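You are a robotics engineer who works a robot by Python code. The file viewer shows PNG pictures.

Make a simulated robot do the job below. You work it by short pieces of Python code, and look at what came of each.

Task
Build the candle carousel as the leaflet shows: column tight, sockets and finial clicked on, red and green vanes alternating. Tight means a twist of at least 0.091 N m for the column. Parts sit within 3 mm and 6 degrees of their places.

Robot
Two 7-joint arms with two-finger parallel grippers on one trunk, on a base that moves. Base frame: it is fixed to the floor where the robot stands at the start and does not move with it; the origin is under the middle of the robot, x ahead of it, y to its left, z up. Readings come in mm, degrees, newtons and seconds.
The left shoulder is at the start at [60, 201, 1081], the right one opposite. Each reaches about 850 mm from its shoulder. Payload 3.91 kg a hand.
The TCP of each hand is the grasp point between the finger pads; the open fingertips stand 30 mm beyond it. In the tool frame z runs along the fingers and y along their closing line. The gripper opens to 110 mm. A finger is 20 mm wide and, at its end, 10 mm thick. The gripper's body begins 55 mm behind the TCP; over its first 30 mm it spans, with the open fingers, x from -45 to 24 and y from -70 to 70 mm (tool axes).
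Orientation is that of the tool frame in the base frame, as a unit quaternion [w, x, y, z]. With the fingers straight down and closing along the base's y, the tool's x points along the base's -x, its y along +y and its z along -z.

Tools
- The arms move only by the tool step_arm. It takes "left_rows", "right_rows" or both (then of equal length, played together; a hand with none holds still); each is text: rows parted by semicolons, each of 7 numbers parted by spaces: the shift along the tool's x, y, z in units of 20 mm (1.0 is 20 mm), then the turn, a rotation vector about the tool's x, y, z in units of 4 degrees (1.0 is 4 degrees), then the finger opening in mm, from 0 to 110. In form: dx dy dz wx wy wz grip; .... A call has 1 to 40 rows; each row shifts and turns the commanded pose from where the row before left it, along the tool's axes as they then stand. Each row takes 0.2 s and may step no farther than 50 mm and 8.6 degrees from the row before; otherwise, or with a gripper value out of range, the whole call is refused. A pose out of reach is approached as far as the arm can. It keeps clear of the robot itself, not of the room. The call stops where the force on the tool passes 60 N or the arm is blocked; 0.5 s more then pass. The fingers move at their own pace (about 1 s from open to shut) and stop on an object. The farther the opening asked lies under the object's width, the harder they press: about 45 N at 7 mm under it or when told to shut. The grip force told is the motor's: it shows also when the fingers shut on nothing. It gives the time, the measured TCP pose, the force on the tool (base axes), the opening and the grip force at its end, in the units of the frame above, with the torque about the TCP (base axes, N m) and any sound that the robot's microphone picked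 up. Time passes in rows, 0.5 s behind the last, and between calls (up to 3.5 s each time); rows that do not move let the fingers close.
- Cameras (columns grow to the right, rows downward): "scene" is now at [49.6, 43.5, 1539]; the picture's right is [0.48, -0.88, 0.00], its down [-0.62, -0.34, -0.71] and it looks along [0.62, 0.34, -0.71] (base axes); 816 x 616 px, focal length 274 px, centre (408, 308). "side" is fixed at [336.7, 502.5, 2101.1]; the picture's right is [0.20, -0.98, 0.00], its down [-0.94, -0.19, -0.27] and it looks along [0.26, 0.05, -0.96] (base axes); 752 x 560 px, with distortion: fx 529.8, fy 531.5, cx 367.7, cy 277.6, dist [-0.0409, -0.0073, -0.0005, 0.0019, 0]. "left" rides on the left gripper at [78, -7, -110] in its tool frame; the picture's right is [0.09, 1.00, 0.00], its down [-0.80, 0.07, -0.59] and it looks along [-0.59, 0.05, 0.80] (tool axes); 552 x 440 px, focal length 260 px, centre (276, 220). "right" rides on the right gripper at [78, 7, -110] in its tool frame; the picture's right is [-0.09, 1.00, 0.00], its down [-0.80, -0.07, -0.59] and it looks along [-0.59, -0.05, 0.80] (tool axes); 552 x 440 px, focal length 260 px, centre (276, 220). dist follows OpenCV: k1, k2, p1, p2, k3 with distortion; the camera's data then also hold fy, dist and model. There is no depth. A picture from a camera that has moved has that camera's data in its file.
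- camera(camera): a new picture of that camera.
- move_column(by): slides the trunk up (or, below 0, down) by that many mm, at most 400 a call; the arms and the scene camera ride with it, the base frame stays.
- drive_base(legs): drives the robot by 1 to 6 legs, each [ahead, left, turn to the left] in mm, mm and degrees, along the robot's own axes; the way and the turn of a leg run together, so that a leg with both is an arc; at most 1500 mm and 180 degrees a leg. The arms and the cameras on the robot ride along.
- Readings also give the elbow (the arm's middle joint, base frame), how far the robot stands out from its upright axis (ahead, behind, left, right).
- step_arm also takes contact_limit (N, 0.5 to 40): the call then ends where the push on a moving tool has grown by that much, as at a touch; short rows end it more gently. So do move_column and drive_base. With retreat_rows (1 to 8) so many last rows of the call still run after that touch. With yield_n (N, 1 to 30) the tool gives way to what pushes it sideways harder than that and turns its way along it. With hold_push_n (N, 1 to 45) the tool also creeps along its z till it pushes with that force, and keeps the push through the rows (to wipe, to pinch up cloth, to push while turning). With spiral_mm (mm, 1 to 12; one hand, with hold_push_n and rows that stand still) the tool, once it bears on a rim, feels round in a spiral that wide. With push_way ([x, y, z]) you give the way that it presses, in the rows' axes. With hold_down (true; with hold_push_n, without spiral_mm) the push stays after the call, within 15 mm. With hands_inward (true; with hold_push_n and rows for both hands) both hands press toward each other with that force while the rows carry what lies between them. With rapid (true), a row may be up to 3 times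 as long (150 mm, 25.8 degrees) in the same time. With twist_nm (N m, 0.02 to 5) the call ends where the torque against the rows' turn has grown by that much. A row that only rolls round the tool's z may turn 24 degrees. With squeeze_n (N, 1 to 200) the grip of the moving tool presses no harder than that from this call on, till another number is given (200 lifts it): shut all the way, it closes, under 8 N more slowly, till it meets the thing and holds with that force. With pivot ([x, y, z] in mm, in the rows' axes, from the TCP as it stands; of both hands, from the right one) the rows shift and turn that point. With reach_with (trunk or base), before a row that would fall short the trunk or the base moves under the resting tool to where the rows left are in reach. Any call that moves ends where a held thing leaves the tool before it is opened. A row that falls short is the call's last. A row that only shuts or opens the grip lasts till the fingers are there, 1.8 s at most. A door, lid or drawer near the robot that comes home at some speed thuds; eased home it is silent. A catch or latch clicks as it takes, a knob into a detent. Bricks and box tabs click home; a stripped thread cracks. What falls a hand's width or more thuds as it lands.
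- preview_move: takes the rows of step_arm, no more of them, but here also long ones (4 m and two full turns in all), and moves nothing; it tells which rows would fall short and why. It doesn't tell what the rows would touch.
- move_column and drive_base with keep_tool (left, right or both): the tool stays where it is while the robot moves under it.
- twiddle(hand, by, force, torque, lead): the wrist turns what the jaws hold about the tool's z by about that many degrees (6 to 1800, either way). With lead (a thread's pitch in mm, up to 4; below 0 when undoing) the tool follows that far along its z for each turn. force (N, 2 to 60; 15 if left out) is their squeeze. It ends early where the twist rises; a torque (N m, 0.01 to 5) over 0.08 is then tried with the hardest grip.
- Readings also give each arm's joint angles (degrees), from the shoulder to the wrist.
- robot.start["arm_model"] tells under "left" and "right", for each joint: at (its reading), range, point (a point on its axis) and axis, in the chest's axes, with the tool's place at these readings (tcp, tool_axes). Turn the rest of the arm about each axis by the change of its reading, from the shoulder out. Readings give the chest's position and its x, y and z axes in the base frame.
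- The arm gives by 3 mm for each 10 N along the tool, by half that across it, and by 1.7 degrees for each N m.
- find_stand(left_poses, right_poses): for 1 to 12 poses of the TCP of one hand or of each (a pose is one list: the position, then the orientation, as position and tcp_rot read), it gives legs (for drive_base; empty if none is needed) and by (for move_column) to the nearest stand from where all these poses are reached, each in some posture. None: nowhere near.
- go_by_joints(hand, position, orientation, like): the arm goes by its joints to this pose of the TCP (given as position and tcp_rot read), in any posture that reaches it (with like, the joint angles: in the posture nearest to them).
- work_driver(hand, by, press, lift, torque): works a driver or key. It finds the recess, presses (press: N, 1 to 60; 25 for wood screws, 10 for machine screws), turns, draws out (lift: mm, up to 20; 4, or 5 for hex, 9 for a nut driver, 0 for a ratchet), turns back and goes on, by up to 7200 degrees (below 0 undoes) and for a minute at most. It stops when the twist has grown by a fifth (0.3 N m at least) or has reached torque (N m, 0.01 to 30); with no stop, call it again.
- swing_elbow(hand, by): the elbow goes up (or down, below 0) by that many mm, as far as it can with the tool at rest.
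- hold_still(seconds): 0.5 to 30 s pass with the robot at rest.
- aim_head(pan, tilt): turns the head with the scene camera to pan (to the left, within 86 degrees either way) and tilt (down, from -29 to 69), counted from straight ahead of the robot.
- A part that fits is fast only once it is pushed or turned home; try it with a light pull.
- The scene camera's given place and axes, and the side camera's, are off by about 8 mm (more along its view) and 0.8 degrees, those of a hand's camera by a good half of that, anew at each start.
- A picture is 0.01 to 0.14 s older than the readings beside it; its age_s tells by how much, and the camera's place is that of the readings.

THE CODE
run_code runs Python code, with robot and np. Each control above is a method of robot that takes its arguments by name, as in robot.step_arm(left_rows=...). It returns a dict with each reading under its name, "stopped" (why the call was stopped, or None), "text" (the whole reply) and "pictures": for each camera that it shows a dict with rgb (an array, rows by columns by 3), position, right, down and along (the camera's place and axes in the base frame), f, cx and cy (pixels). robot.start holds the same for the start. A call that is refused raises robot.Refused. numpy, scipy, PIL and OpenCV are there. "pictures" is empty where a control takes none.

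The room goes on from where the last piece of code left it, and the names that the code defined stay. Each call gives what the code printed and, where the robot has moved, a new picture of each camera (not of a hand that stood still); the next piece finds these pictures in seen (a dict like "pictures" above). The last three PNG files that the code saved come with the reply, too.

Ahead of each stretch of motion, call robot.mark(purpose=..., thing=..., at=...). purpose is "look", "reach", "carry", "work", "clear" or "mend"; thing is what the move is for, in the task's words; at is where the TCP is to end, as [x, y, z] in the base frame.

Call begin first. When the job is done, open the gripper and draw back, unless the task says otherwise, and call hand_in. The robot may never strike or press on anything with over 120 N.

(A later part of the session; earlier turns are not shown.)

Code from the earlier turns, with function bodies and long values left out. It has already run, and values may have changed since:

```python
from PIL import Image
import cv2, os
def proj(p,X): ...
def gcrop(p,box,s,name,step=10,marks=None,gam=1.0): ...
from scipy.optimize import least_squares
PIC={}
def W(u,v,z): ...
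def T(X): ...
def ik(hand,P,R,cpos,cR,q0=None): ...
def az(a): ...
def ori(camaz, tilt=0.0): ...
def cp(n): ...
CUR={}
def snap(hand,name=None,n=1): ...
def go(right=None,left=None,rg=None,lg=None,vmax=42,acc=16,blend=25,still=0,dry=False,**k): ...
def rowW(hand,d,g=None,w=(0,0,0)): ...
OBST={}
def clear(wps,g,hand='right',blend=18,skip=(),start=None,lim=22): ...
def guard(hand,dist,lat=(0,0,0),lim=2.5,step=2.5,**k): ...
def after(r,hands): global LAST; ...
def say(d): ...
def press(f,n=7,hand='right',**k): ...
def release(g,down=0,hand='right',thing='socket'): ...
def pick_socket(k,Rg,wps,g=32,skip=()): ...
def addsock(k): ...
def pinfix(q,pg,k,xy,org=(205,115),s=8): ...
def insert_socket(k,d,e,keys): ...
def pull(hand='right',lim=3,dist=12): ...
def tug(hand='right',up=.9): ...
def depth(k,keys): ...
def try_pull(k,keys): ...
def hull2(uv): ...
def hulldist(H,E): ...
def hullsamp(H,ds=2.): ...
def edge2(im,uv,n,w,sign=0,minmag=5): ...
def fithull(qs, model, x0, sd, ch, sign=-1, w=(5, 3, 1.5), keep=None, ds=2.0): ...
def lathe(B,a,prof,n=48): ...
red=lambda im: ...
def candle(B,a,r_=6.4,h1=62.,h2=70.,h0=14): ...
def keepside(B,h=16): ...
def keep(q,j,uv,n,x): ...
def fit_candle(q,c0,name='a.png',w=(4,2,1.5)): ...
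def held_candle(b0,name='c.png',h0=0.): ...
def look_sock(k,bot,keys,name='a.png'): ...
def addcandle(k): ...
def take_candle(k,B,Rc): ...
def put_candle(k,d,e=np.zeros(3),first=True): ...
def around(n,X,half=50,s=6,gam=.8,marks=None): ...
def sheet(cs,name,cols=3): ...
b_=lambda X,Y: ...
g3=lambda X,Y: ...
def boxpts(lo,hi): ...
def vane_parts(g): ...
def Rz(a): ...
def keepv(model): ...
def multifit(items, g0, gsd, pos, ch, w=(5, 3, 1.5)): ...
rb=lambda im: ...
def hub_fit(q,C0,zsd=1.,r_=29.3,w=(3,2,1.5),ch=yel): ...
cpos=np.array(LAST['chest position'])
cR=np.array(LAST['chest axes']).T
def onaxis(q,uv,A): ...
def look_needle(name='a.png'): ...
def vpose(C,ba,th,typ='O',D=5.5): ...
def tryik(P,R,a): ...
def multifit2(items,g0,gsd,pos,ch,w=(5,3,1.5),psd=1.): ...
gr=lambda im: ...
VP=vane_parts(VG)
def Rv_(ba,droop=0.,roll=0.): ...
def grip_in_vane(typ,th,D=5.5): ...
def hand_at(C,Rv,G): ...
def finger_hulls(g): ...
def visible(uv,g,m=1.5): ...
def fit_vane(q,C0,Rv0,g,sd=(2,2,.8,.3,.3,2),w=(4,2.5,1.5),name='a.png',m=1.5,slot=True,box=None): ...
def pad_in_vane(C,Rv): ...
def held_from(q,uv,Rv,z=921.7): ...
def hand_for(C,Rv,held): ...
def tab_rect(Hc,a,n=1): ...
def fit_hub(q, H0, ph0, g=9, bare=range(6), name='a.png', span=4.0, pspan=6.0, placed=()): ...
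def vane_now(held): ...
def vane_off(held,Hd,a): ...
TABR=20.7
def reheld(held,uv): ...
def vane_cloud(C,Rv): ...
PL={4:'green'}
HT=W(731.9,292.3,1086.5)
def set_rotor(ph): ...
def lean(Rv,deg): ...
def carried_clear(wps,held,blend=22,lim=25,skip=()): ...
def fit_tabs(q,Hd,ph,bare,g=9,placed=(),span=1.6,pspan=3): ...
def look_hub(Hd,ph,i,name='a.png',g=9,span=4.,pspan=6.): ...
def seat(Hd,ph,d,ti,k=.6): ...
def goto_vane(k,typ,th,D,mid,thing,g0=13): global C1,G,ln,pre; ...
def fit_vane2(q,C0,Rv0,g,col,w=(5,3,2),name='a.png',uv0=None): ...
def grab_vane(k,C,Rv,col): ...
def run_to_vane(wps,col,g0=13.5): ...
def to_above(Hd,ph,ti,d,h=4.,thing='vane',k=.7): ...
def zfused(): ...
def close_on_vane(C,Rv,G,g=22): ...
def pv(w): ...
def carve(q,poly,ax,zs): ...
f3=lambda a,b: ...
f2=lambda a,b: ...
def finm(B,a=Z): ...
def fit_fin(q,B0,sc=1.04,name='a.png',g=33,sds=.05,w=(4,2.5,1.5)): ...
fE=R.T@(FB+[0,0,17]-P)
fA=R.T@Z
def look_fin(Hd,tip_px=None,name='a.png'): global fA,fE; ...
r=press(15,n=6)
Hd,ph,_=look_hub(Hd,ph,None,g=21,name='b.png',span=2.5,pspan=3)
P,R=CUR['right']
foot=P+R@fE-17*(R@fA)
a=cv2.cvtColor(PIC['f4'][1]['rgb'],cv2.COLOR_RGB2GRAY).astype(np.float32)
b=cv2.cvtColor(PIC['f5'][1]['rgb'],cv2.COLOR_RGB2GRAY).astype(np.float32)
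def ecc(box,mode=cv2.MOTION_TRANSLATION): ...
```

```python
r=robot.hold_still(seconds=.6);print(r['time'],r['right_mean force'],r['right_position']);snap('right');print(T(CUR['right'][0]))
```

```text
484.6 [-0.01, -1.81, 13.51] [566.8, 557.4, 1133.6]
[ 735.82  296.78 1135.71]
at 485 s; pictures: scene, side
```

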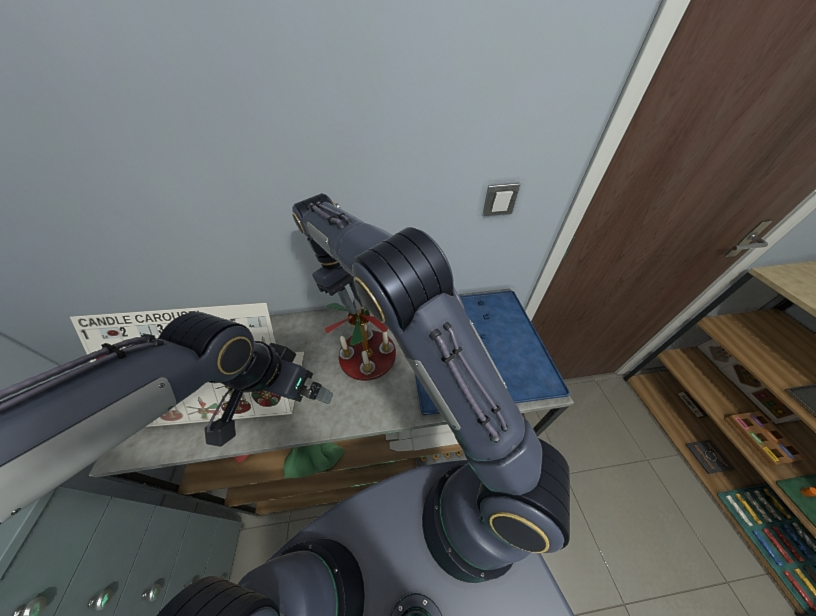

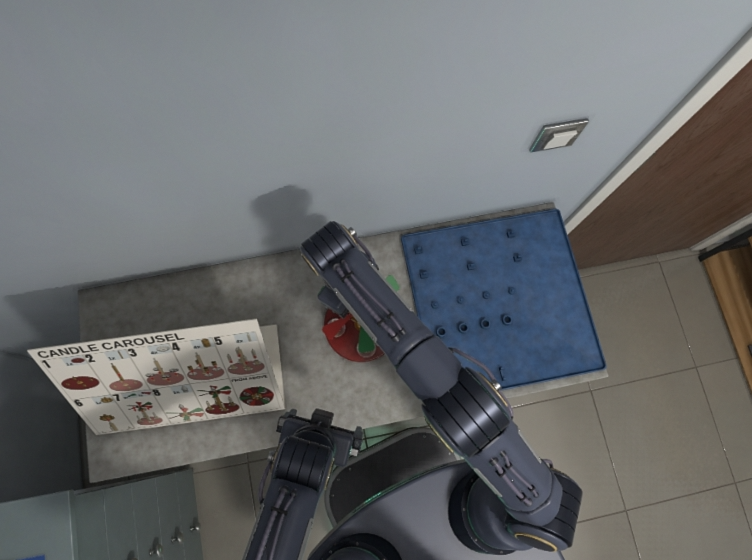

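```python
robot.mark(purpose='work',thing='finial',at=(CUR['right'][0]+[0,0,2]).tolist())
z0=CUR['right'][0][2];zr0=r['right_position'][2]
rows=[rowW('right',[0,0,x]) for x in (2,1.6,1.2,.8,.6)]+['0 0 0 0 0 0 0']*3
r=robot.step_arm(right_rows='; '.join(rows));after(r,['right']);print('rose',CUR['right'][0][2]-z0,r['right_position'][2]-zr0)
PIC['f6']=('right',snap('right',n=4))
a=cv2.cvtColor(PIC['f5'][1]['rgb'],cv2.COLOR_RGB2GRAY).astype(np.float32);b=cv2.cvtColor(PIC['f6'][1]['rgb'],cv2.COLOR_RGB2GRAY).astype(np.float32)
for n,box in dict(redblock=(254,146,275,170),greenblock=(282,152,305,174),redtip=(204,42,240,70),greentipR=(340,64,382,110),greentipL=(144,130,175,188),redtipR=(370,186,402,226),dish=(288,98,312,122),stands=(20,20,170,135),leaflet=(450,165,530,260)).items(): print(n,*ecc(box))
```

```text
t 486.3  {'right_mean force': [0.35, -0.07, -1.16]}
  right [ 735.9  296.7 1135.8] rd [ 1.   1.3 -2. ] F [-0.  -0.3 -1.8] grip 20.2 45.1 q [-39, 53, -36, 59, 4, 93, -18] elb [ 499.  195. 1392.]
rose 0.10519131860019115 0.20000000000004547
redblock [-0.19  0.18] 0.873
greenblock [-0.11  0.2 ] 0.871
redtip [-0.28 -0.11] 0.939
greentipR [ 0.03 -0.04] 0.998
greentipL [-0.1  -0.11] 0.987
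redtipR [-0.39 -0.08] 0.974
dish [-0.24 -0.14] 0.959
stands [-0.57  0.04] 0.988
leaflet [-0.75 -0.44] 0.959
at 486 s; pictures: scene, side
```

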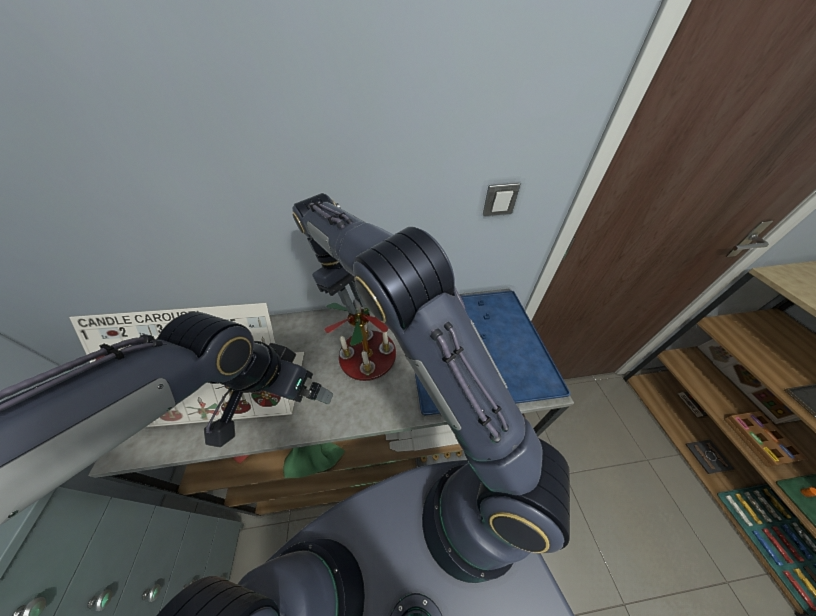

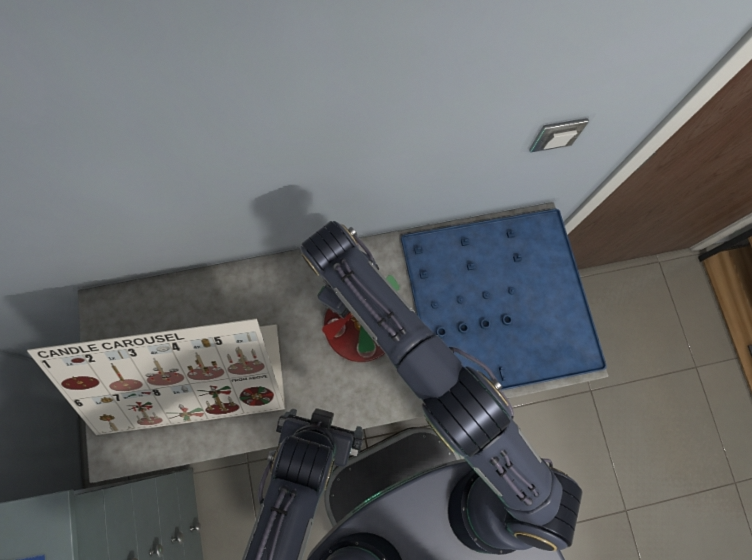

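```python
rows=[rowW('right',[0,0,x]) for x in (1,1)]+['0 0 0 0 0 0 0']*4
r=robot.step_arm(right_rows='; '.join(rows));after(r,['right']);print('rose',CUR['right'][0][2]-z0,r['right_position'][2]-zr0)
PIC['f7']=('right',snap('right',n=4))
b=cv2.cvtColor(PIC['f7'][1]['rgb'],cv2.COLOR_RGB2GRAY).astype(np.float32)
for n,box in dict(redblock=(254,146,275,170),greenblock=(282,152,305,174),redtip=(204,42,240,70),greentipR=(340,64,382,110),greentipL=(144,130,175,188),redtipR=(370,186,402,226),dish=(288,98,312,122),stands=(20,20,170,135),leaflet=(450,165,530,260)).items(): print(n,*ecc(box))
```

```text
t 487.6  {'right_mean force': [0.01, -0.09, -1.72]}
  right [ 735.6  295.9 1137.8] rd [ 0.8  1.7 -0.4] F [ 1.3  0.  -2.7] grip 20.2 44.8 q [-39, 53, -36, 59, 4, 93, -18] elb [ 499.  194. 1395.]
rose 2.064308139892546 3.800000000000182
redblock [-0.17  0.21] 0.873
greenblock [-0.08  0.19] 0.876
redtip [ 0.19 -0.12] 0.957
greentipR [ 0.08 -0.07] 0.997
greentipL [0.04 0.02] 0.993
redtipR [-0.96 -0.27] 0.952
dish [-0.35  0.1 ] 0.951
stands [0.23 0.31] 0.964
leaflet [-1.84 -0.84] 0.984
at 488 s; pictures: scene, side
```

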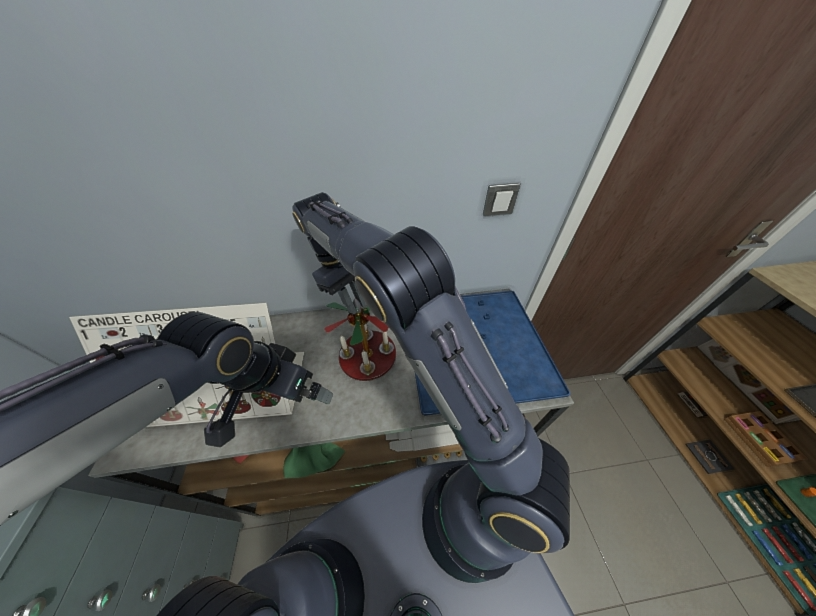

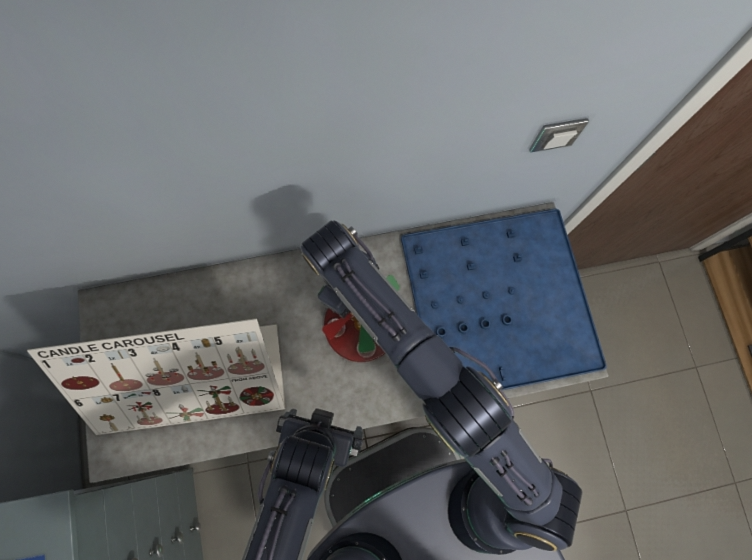

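```python
r=release(44,down=3.2,thing='finial')
PIC['f8']=('right',snap('right',n=4));gcrop(PIC['f8'][1],(140,35,410,265),4,'a.png',step=0,gam=.8)
OBST['fin']=np.array([np.r_[HT[:2],1096+z,r_] for z,r_ in((5,8.5),(17,10.8),(26,8),(33,5),(40,2))])
P,R=CUR['right'];RE=ori(235,18);PEnd=W(612,122,1195)
wps=[(P+[0,0,58],R),(PEnd,RE)]
clear(wps,44,blend=20,lim=40);go(right=wps,dry=True,blend=20,vmax=36,acc=9)
qq,e=ik('right',PEnd,RE,cpos,cR,np.array(r['right_joint angles'],float));print(qq.round(),e)
```

```text
t 488.5  
  right [ 736.2  296.8 1135.8] rd [ 0.3  0.3 -2.4] F [ 0.6  0.1 -0.5] grip 44.2 0.0 q [-39, 54, -36, 59, 4, 93, -18] elb [ 500.  198. 1393.]
clear {'column': (23.5, 'finger-1', 0.0), 'hub': (16.8, 'finger-1', 0.0), 't4': (19.8, 'finger-1', 0.0), 't3': (28.0, 'finger-1', 0.0), 't0': (25.4, 'finger+1', 0.0), 't1': (16.7, 'finger+1', 0.0), 't5': (18.5, 'finger-1', 0.0), 't2': (22.6, 'finger+1', 0.0), 'fin': (11.0, 'finger-1', 0.02)}
11 rows; every row is in reach
[-39.  -9. -28. 114. -17.  63. -25.] 0.004052657454440619
at 489 s; pictures: scene, right, side, a.png
```

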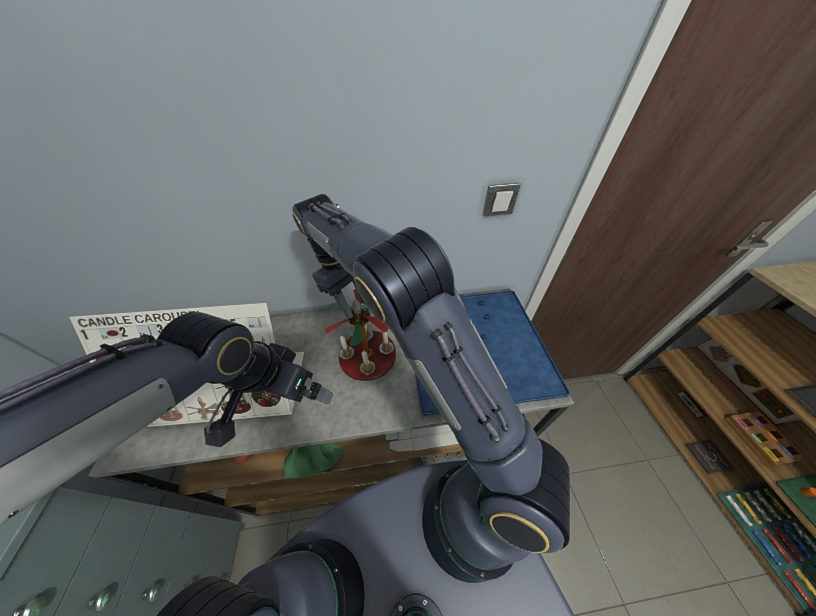

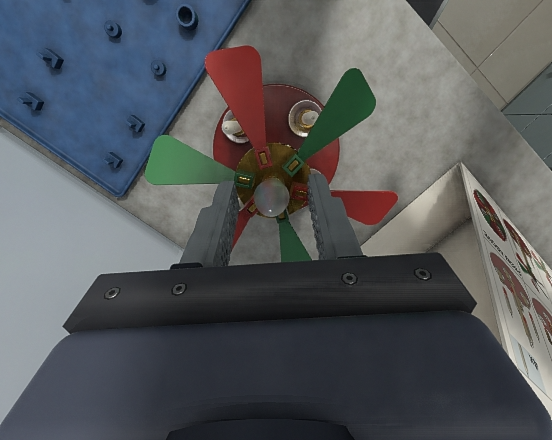

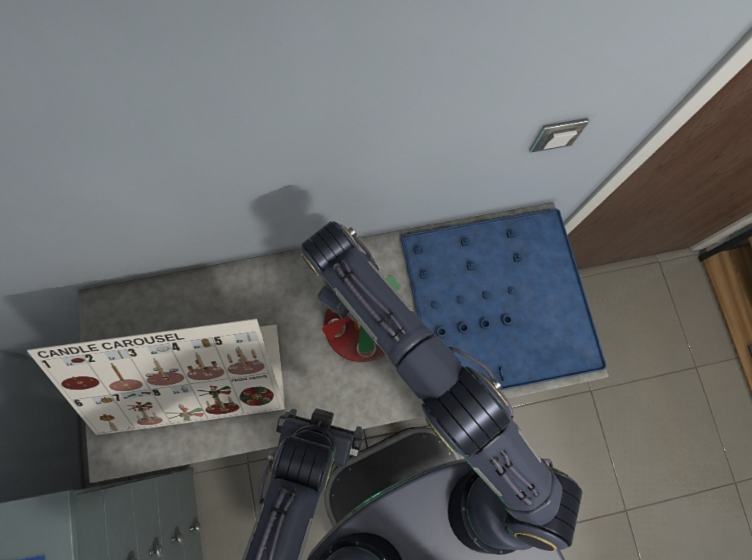

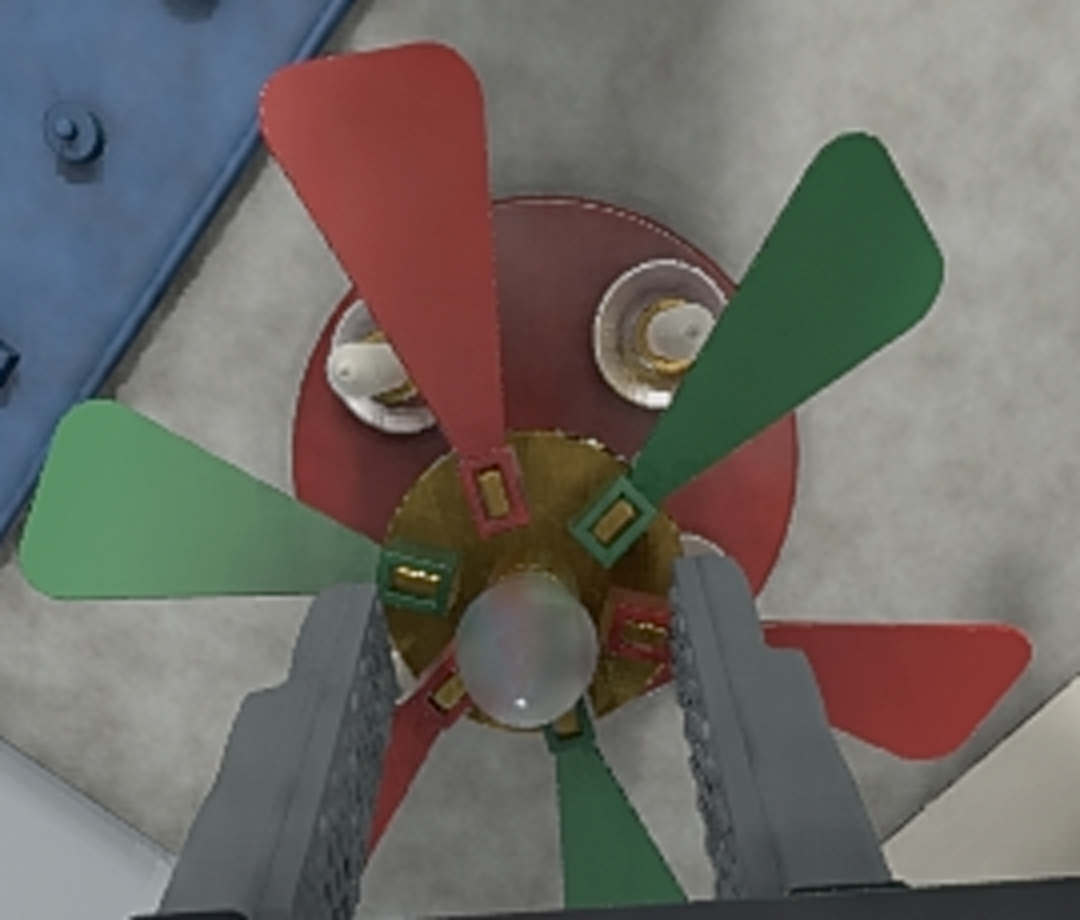

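```python
robot.mark(purpose='clear',thing='finial',at=PEnd.tolist())
r=go(right=wps,rg=lambda i,n:44 if i<3 else 110,blend=20,vmax=36,acc=9,still=2)
PIC['e1']=('right',snap('right',n=6));q=cp('e1')
u,v=proj(q,np.r_[HT[:2],1020]).round().astype(int);print(u,v)
gcrop(q,(u-100,max(v-125,0),u+100,v+100),5,'a.png',step=0,gam=.8)
PIC['eL']=('left',snap('left',n=6));Image.fromarray(cv2.resize(PIC['eL'][1]['rgb'],None,fx=2,fy=2,interpolation=cv2.INTER_CUBIC)).save('b.png')
p=snap('scene',n=6);gcrop(p,(310,275,420,390),8,'c.png',step=0,gam=.9)
```

```text
t 492.2  {'right_mean force': [0.11, 0.0, -0.05]}
  right [ 613.3  121.9 1193.3] rd [-1.8  0.8 -2.7] F [-1.3  0.9  0.6] grip 109.9 0.0 q [-52, -10, -39, 115, -19, 62, -22] elb [ 322. -108. 1442.]
   err [ 1.3 -0.1 -1.7] [ 0.36 -0.07  0.08]
282 205
at 492 s; pictures: scene, right, side, a.png, b.png, c.png
```

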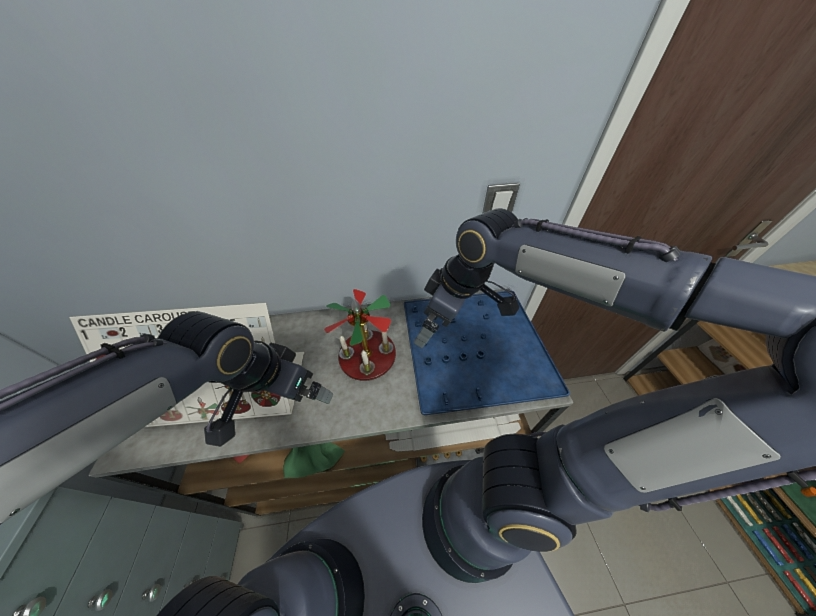

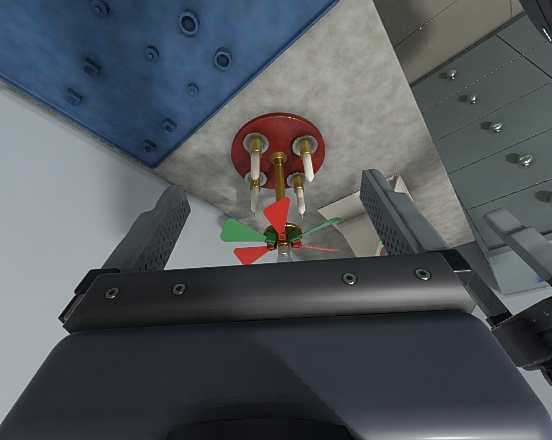

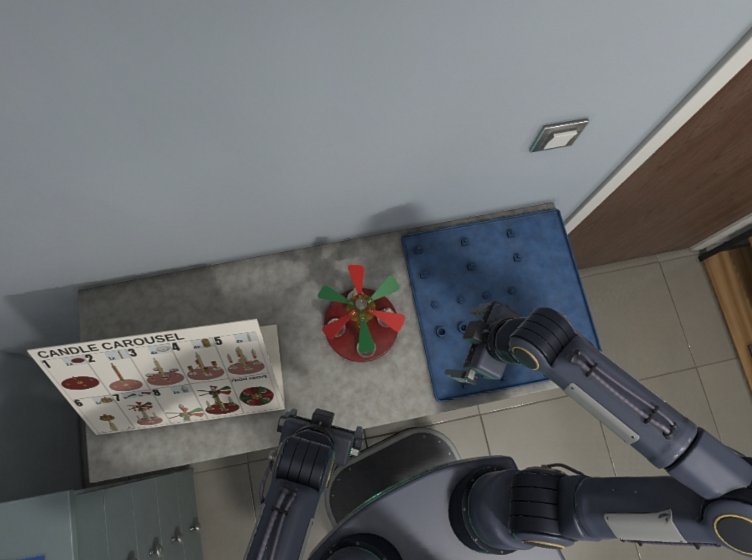

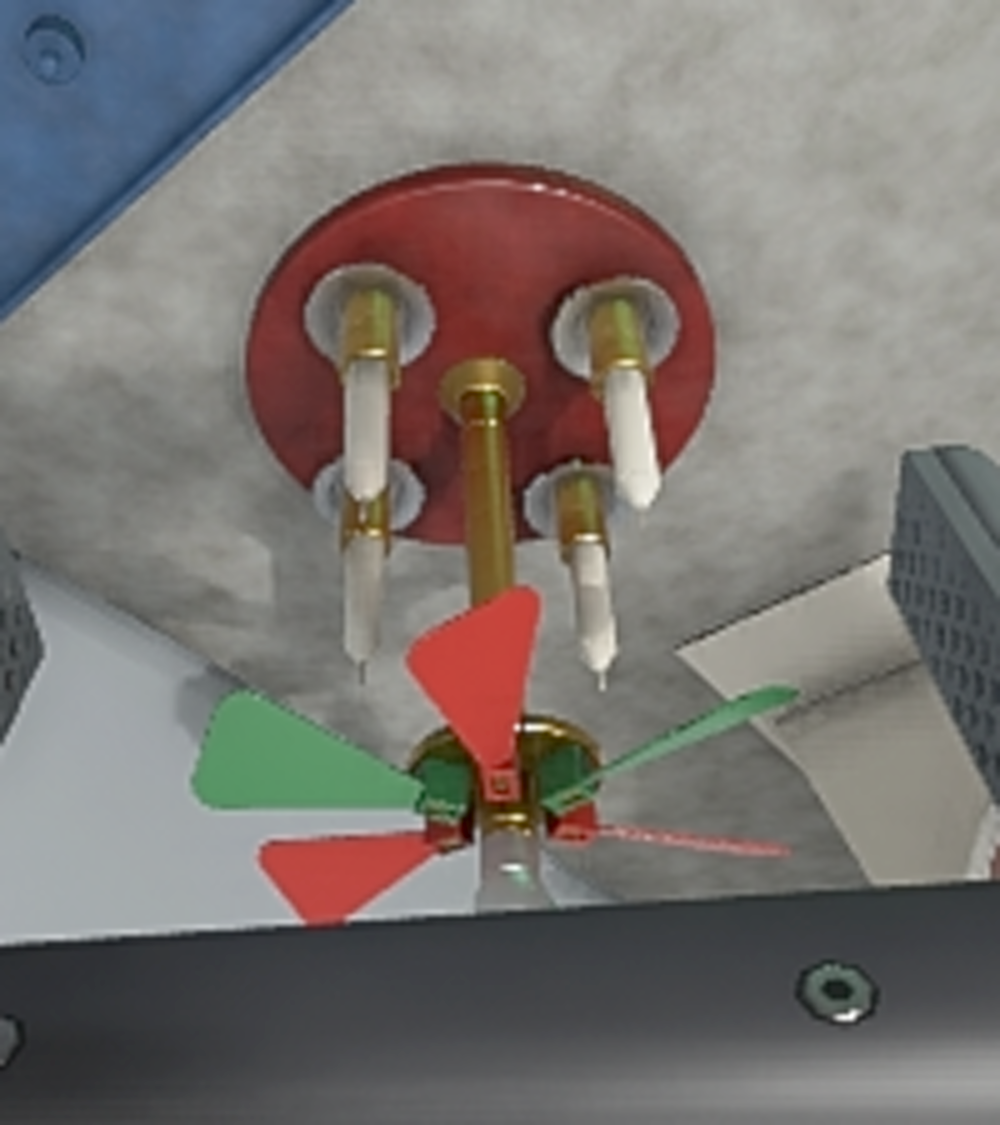

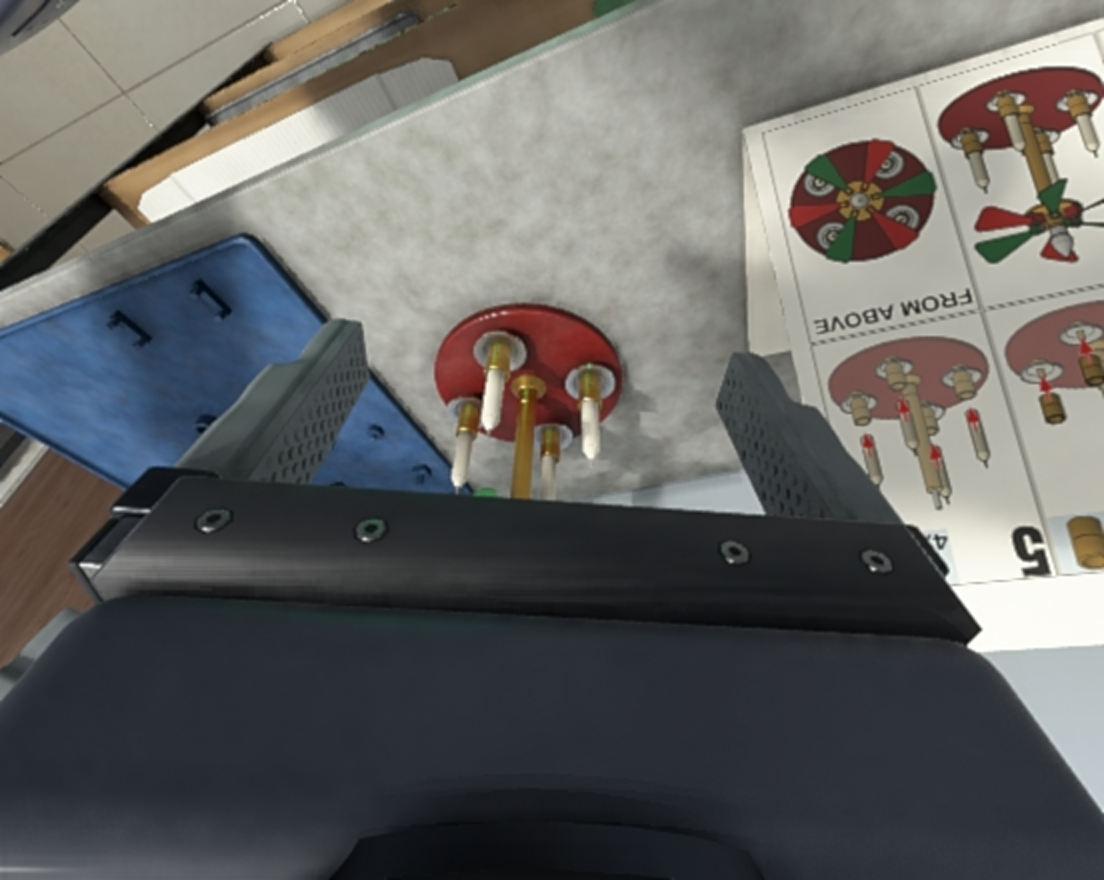

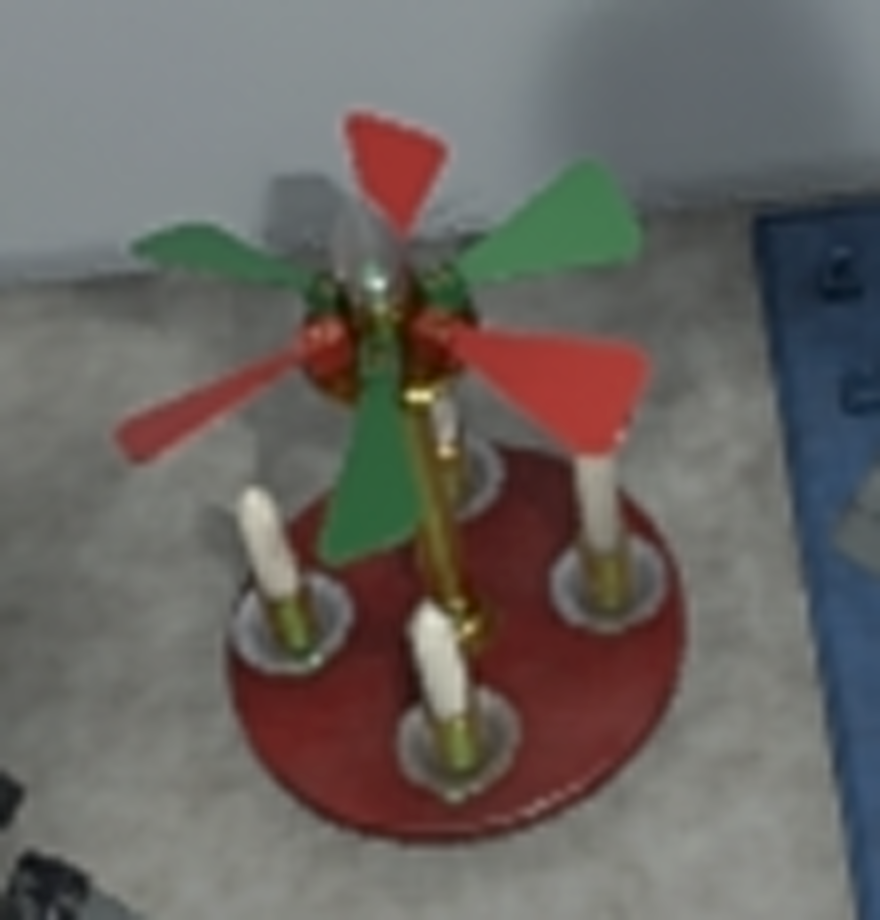

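```python
qs=[cp('f8'),cp('e1')];gs=[44,110]
def chan(q,col):
    im=q['rgb'].astype(float);s=im.sum(2)+30
    return 200*(im[...,0]-im[...,1])/s if col=='red' else 200*(im[...,1]-im[...,0])/s
# shared: per-picture shift (3), per vane: dz, droop, roll, yaw
H0=np.r_[HT[:2],1086.5+.6];ph0=57.6
def vpts(x,i,k):
    v=x[6+4*i:10+4*i];a=ph0+60*i;Rv=Rv_(a+v[3],v[1],v[2]);C=H0+x[3*k:3*k+3]+TABR*az(a)+[0,0,v[0]]
    return [p@Rv.T+C for p in VP]
x0=np.r_[np.zeros(6),np.tile([0,3,0,0],6)].astype(float);sd=np.r_[2,2,1,3,3,3,np.tile([3,4,4,4],6)];x=x0.copy()
for ww in (5,3,2,1.5):
    Es=[]
    for k,q in enumerate(qs):
        hs={i:[hull2(proj(q,X)) for X in vpts(x,i,k)] for i in range(6)}
        for i in range(6):
            for j in (0,1):
                uv,n=hullsamp(hs[i][j],1.5);m=visible(uv,gs[k],3)&(hulldist(hs[i][1-j],uv)>2)&(uv[:,1]<256)
                for i2 in range(6):
                    if i2!=i: m&=(hulldist(hs[i2][0],uv)>2)&(hulldist(hs[i2][1],uv)>2)
                if k==0: m&=np.linalg.norm(uv-[272,197],axis=1)>21
                E=edge2(q['rgb'].astype(float),uv[m],n[m],ww,0,6)[0]
                if len(E): Es.append((k,i,j,E))
    f=lambda x:np.concatenate([hulldist(hull2(proj(qs[k],vpts(x,i,k)[j])),E) for k,i,j,E in Es])
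    s=least_squares(lambda y:np.r_[f(x0+y*sd),y*.7],(x-x0)/sd,loss='cauchy',f_scale=.5 if ww<3 else 1.2,max_nfev=15);x=x0+s.x*sd
print('shifts',T(x[:3]).round(1),T(x[3:6]).round(1),'median res',np.median(np.abs(f(x))).round(2))
for i in range(6): print(i,PL[i],'dz droop roll yaw',x[6+4*i:10+4*i].round(1),[sum(len(E) for k,i2,j,E in Es if i2==i and k==kk) for kk in(0,1)])
for k,(nm,box,sc) in enumerate((('a.png',(140,35,410,265),4),('b.png',(210,185,350,275),9))):
    gcrop(qs[k],box,sc,nm,step=0,gam=.8,marks=np.vstack([hullsamp(hull2(proj(qs[k],X)),4 if k==0 else 2.5)[0] for i in range(6) for X in vpts(x,i,k)]))
```

```text
shifts [ 0.1 -0.2  0.8] [2.  0.8 1.5] median res 0.15
0 green dz droop roll yaw [ 3.5 -3.2 -4.3 -0.6] [54, 10]
1 red dz droop roll yaw [ 1.8  4.1  0.1 -0.9] [96, 44]
2 green dz droop roll yaw [ 1.7  3.6  0.5 -1. ] [186, 60]
3 red dz droop roll yaw [ 0.6  2.5 -0.1 -0.7] [197, 63]
4 green dz droop roll yaw [ 0.6  2.4 -0.8 -0.7] [162, 78]
5 red dz droop roll yaw [ 0.1  2.2 -1.7 -2.2] [30, 40]
at 492 s; pictures: a.png, b.png
```

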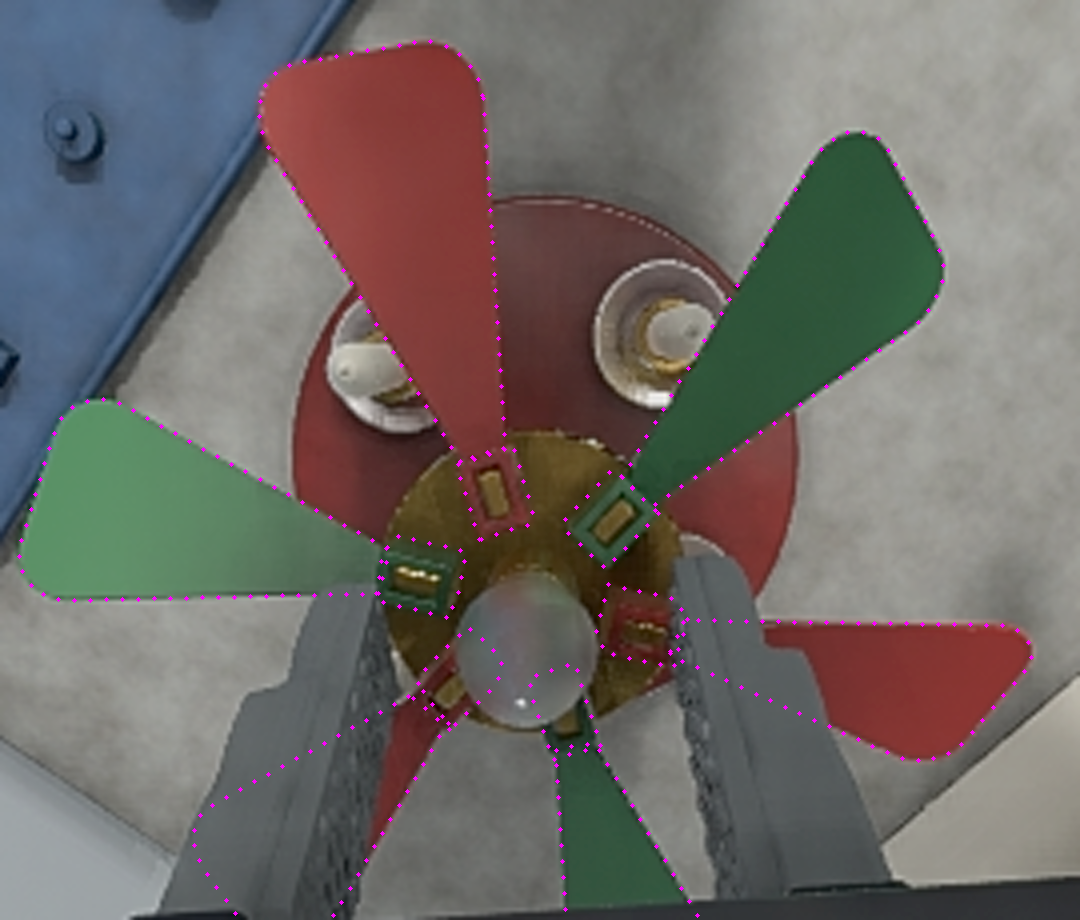

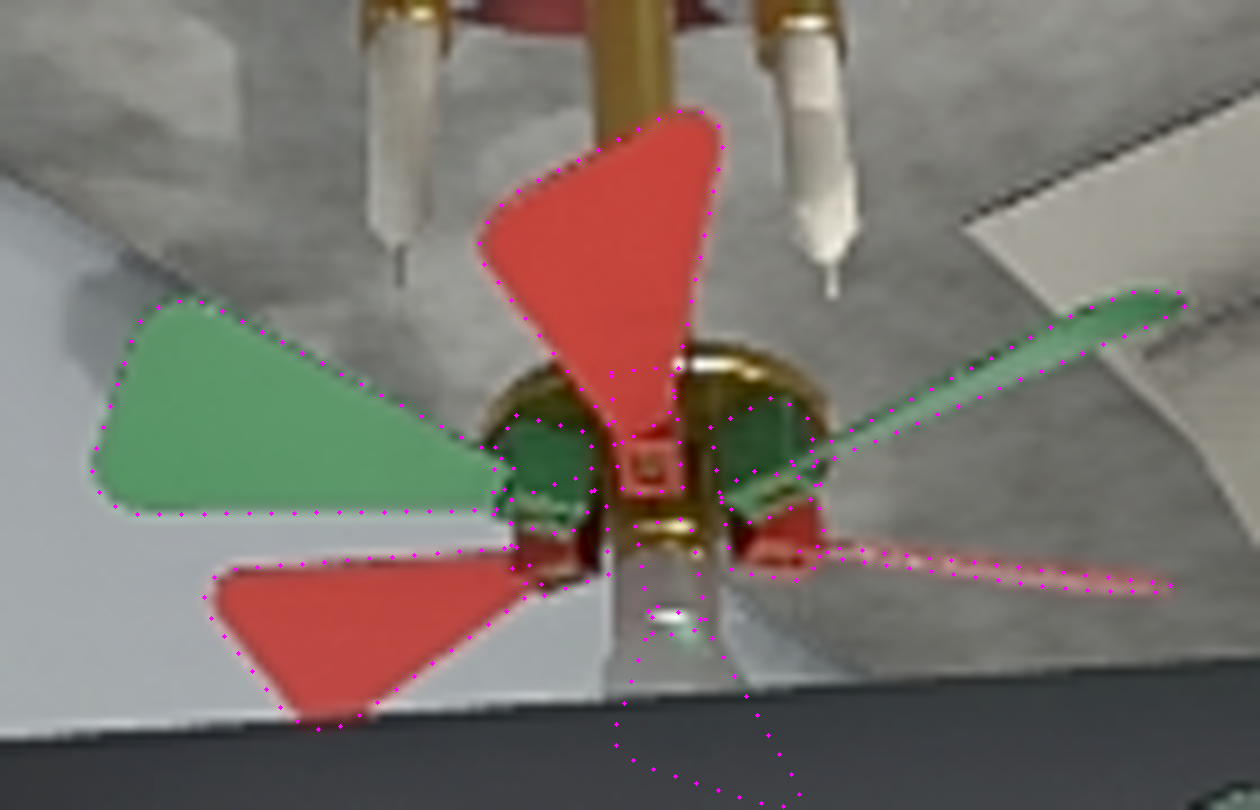

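```python
qs=[cp('f8'),cp('e1'),cp('hz')];gs=[44,110,13]
def vpts(x,i,k):
    v=x[10+4*i:14+4*i];a=ph0+60*i+(x[9] if k==2 else 0);Rv=Rv_(a+v[3],v[1],v[2]);C=H0+x[3*k:3*k+3]+TABR*az(a)+[0,0,v[0]]
    return [p@Rv.T+C for p in VP]
x0=np.r_[0,0,.8,W(2,.8,1.5),W(.4,-1.5,0),0,np.tile([0.5,3,0,-.8],6)].astype(float);sd=np.r_[2,2,1,3,3,3,2,2,2,2,np.tile([3,4,4,4],6)];x=x0.copy()
for ww in (4,2.5,1.5):
    Es=[]
    for k,q in enumerate(qs):
        hs={i:[hull2(proj(q,X)) for X in vpts(x,i,k)] for i in range(6)}
        for i in range(6):
            if (k==1 and i==0): continue
            for j in (0,1):
                uv,n=hullsamp(hs[i][j],1.5);m=visible(uv,gs[k],3)&(hulldist(hs[i][1-j],uv)>2)&(uv[:,1]<256)
                for i2 in range(6):
                    if i2!=i: m&=(hulldist(hs[i2][0],uv)>2)&(hulldist(hs[i2][1],uv)>2)
                if k==0: m&=np.linalg.norm(uv-[272,197],axis=1)>21
                E=edge2(q['rgb'].astype(float),uv[m],n[m],ww,0,6)[0]
                if len(E): Es.append((k,i,j,E))
    f=lambda x:np.concatenate([hulldist(hull2(proj(qs[k],vpts(x,i,k)[j])),E) for k,i,j,E in Es])
    s=least_squares(lambda y:np.r_[f(x0+y*sd),y*.7],(x-x0)/sd,loss='cauchy',f_scale=.5 if ww<3 else 1.2,max_nfev=15);x=x0+s.x*sd
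print('median res',np.median(np.abs(f(x))).round(2))
for i in range(6): print(i,PL[i],'dz droop roll yaw',x[10+4*i:14+4*i].round(1),[sum(len(E) for k,i2,j,E in Es if i2==i and k==kk) for kk in(0,1,2)])
gcrop(qs[2],(125,10,415,265),4,'a.png',step=0,gam=.8,marks=np.vstack([hullsamp(hull2(proj(qs[2],X)),4)[0] for i in range(6) for X in vpts(x,i,2)]))
print({k:T(OBST[k][[0,-1],:3]).round(1).tolist() for k in OBST if k.startswith('cand') or k.startswith('sock')})
gcrop(cp('e1'),(235,125,330,222),11,'b.png',step=10,gam=.8);gcrop(cp('eL'),(212,150,317,252),10,'c.png',step=10,gam=.8)
```

```text
median res 0.18
0 green dz droop roll yaw [ 3.7  5.4 -0.  -0.9] [50, 0, 185]
1 red dz droop roll yaw [ 1.1  3.3  0.5 -0.9] [96, 44, 135]
2 green dz droop roll yaw [ 1.4  3.4  0.5 -1.1] [185, 60, 54]
3 red dz droop roll yaw [ 0.1  2.3 -0.4 -0.8] [198, 62, 168]
4 green dz droop roll yaw [ 0.4  2.7 -0.6 -0.6] [161, 78, 198]
5 red dz droop roll yaw [-0.6  2.4 -0.2 -1.1] [32, 39, 197]
{'sockN': [[674.4, 290.5, 925.0], [674.4, 290.5, 940.0]], 'sockL': [[730.5, 351.0, 925.0], [730.5, 351.0, 940.0]], 'sockE': [[733.4, 233.3, 925.0], [733.4, 233.3, 940.0]], 'sockF': [[790.6, 292.3, 925.0], [790.6, 292.3, 940.0]], 'candL': [[731.6, 349.5, 940.0], [731.6, 349.5, 1008.0]], 'candF': [[790.6, 292.3, 940.0], [790.6, 292.3, 1008.0]], 'candE': [[733.4, 233.3, 940.0], [733.4, 233.3, 1008.0]], 'candN': [[674.4, 290.5, 940.0], [674.4, 290.5, 1008.0]]}
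at 492 s; pictures: a.png, b.png, c.png
```

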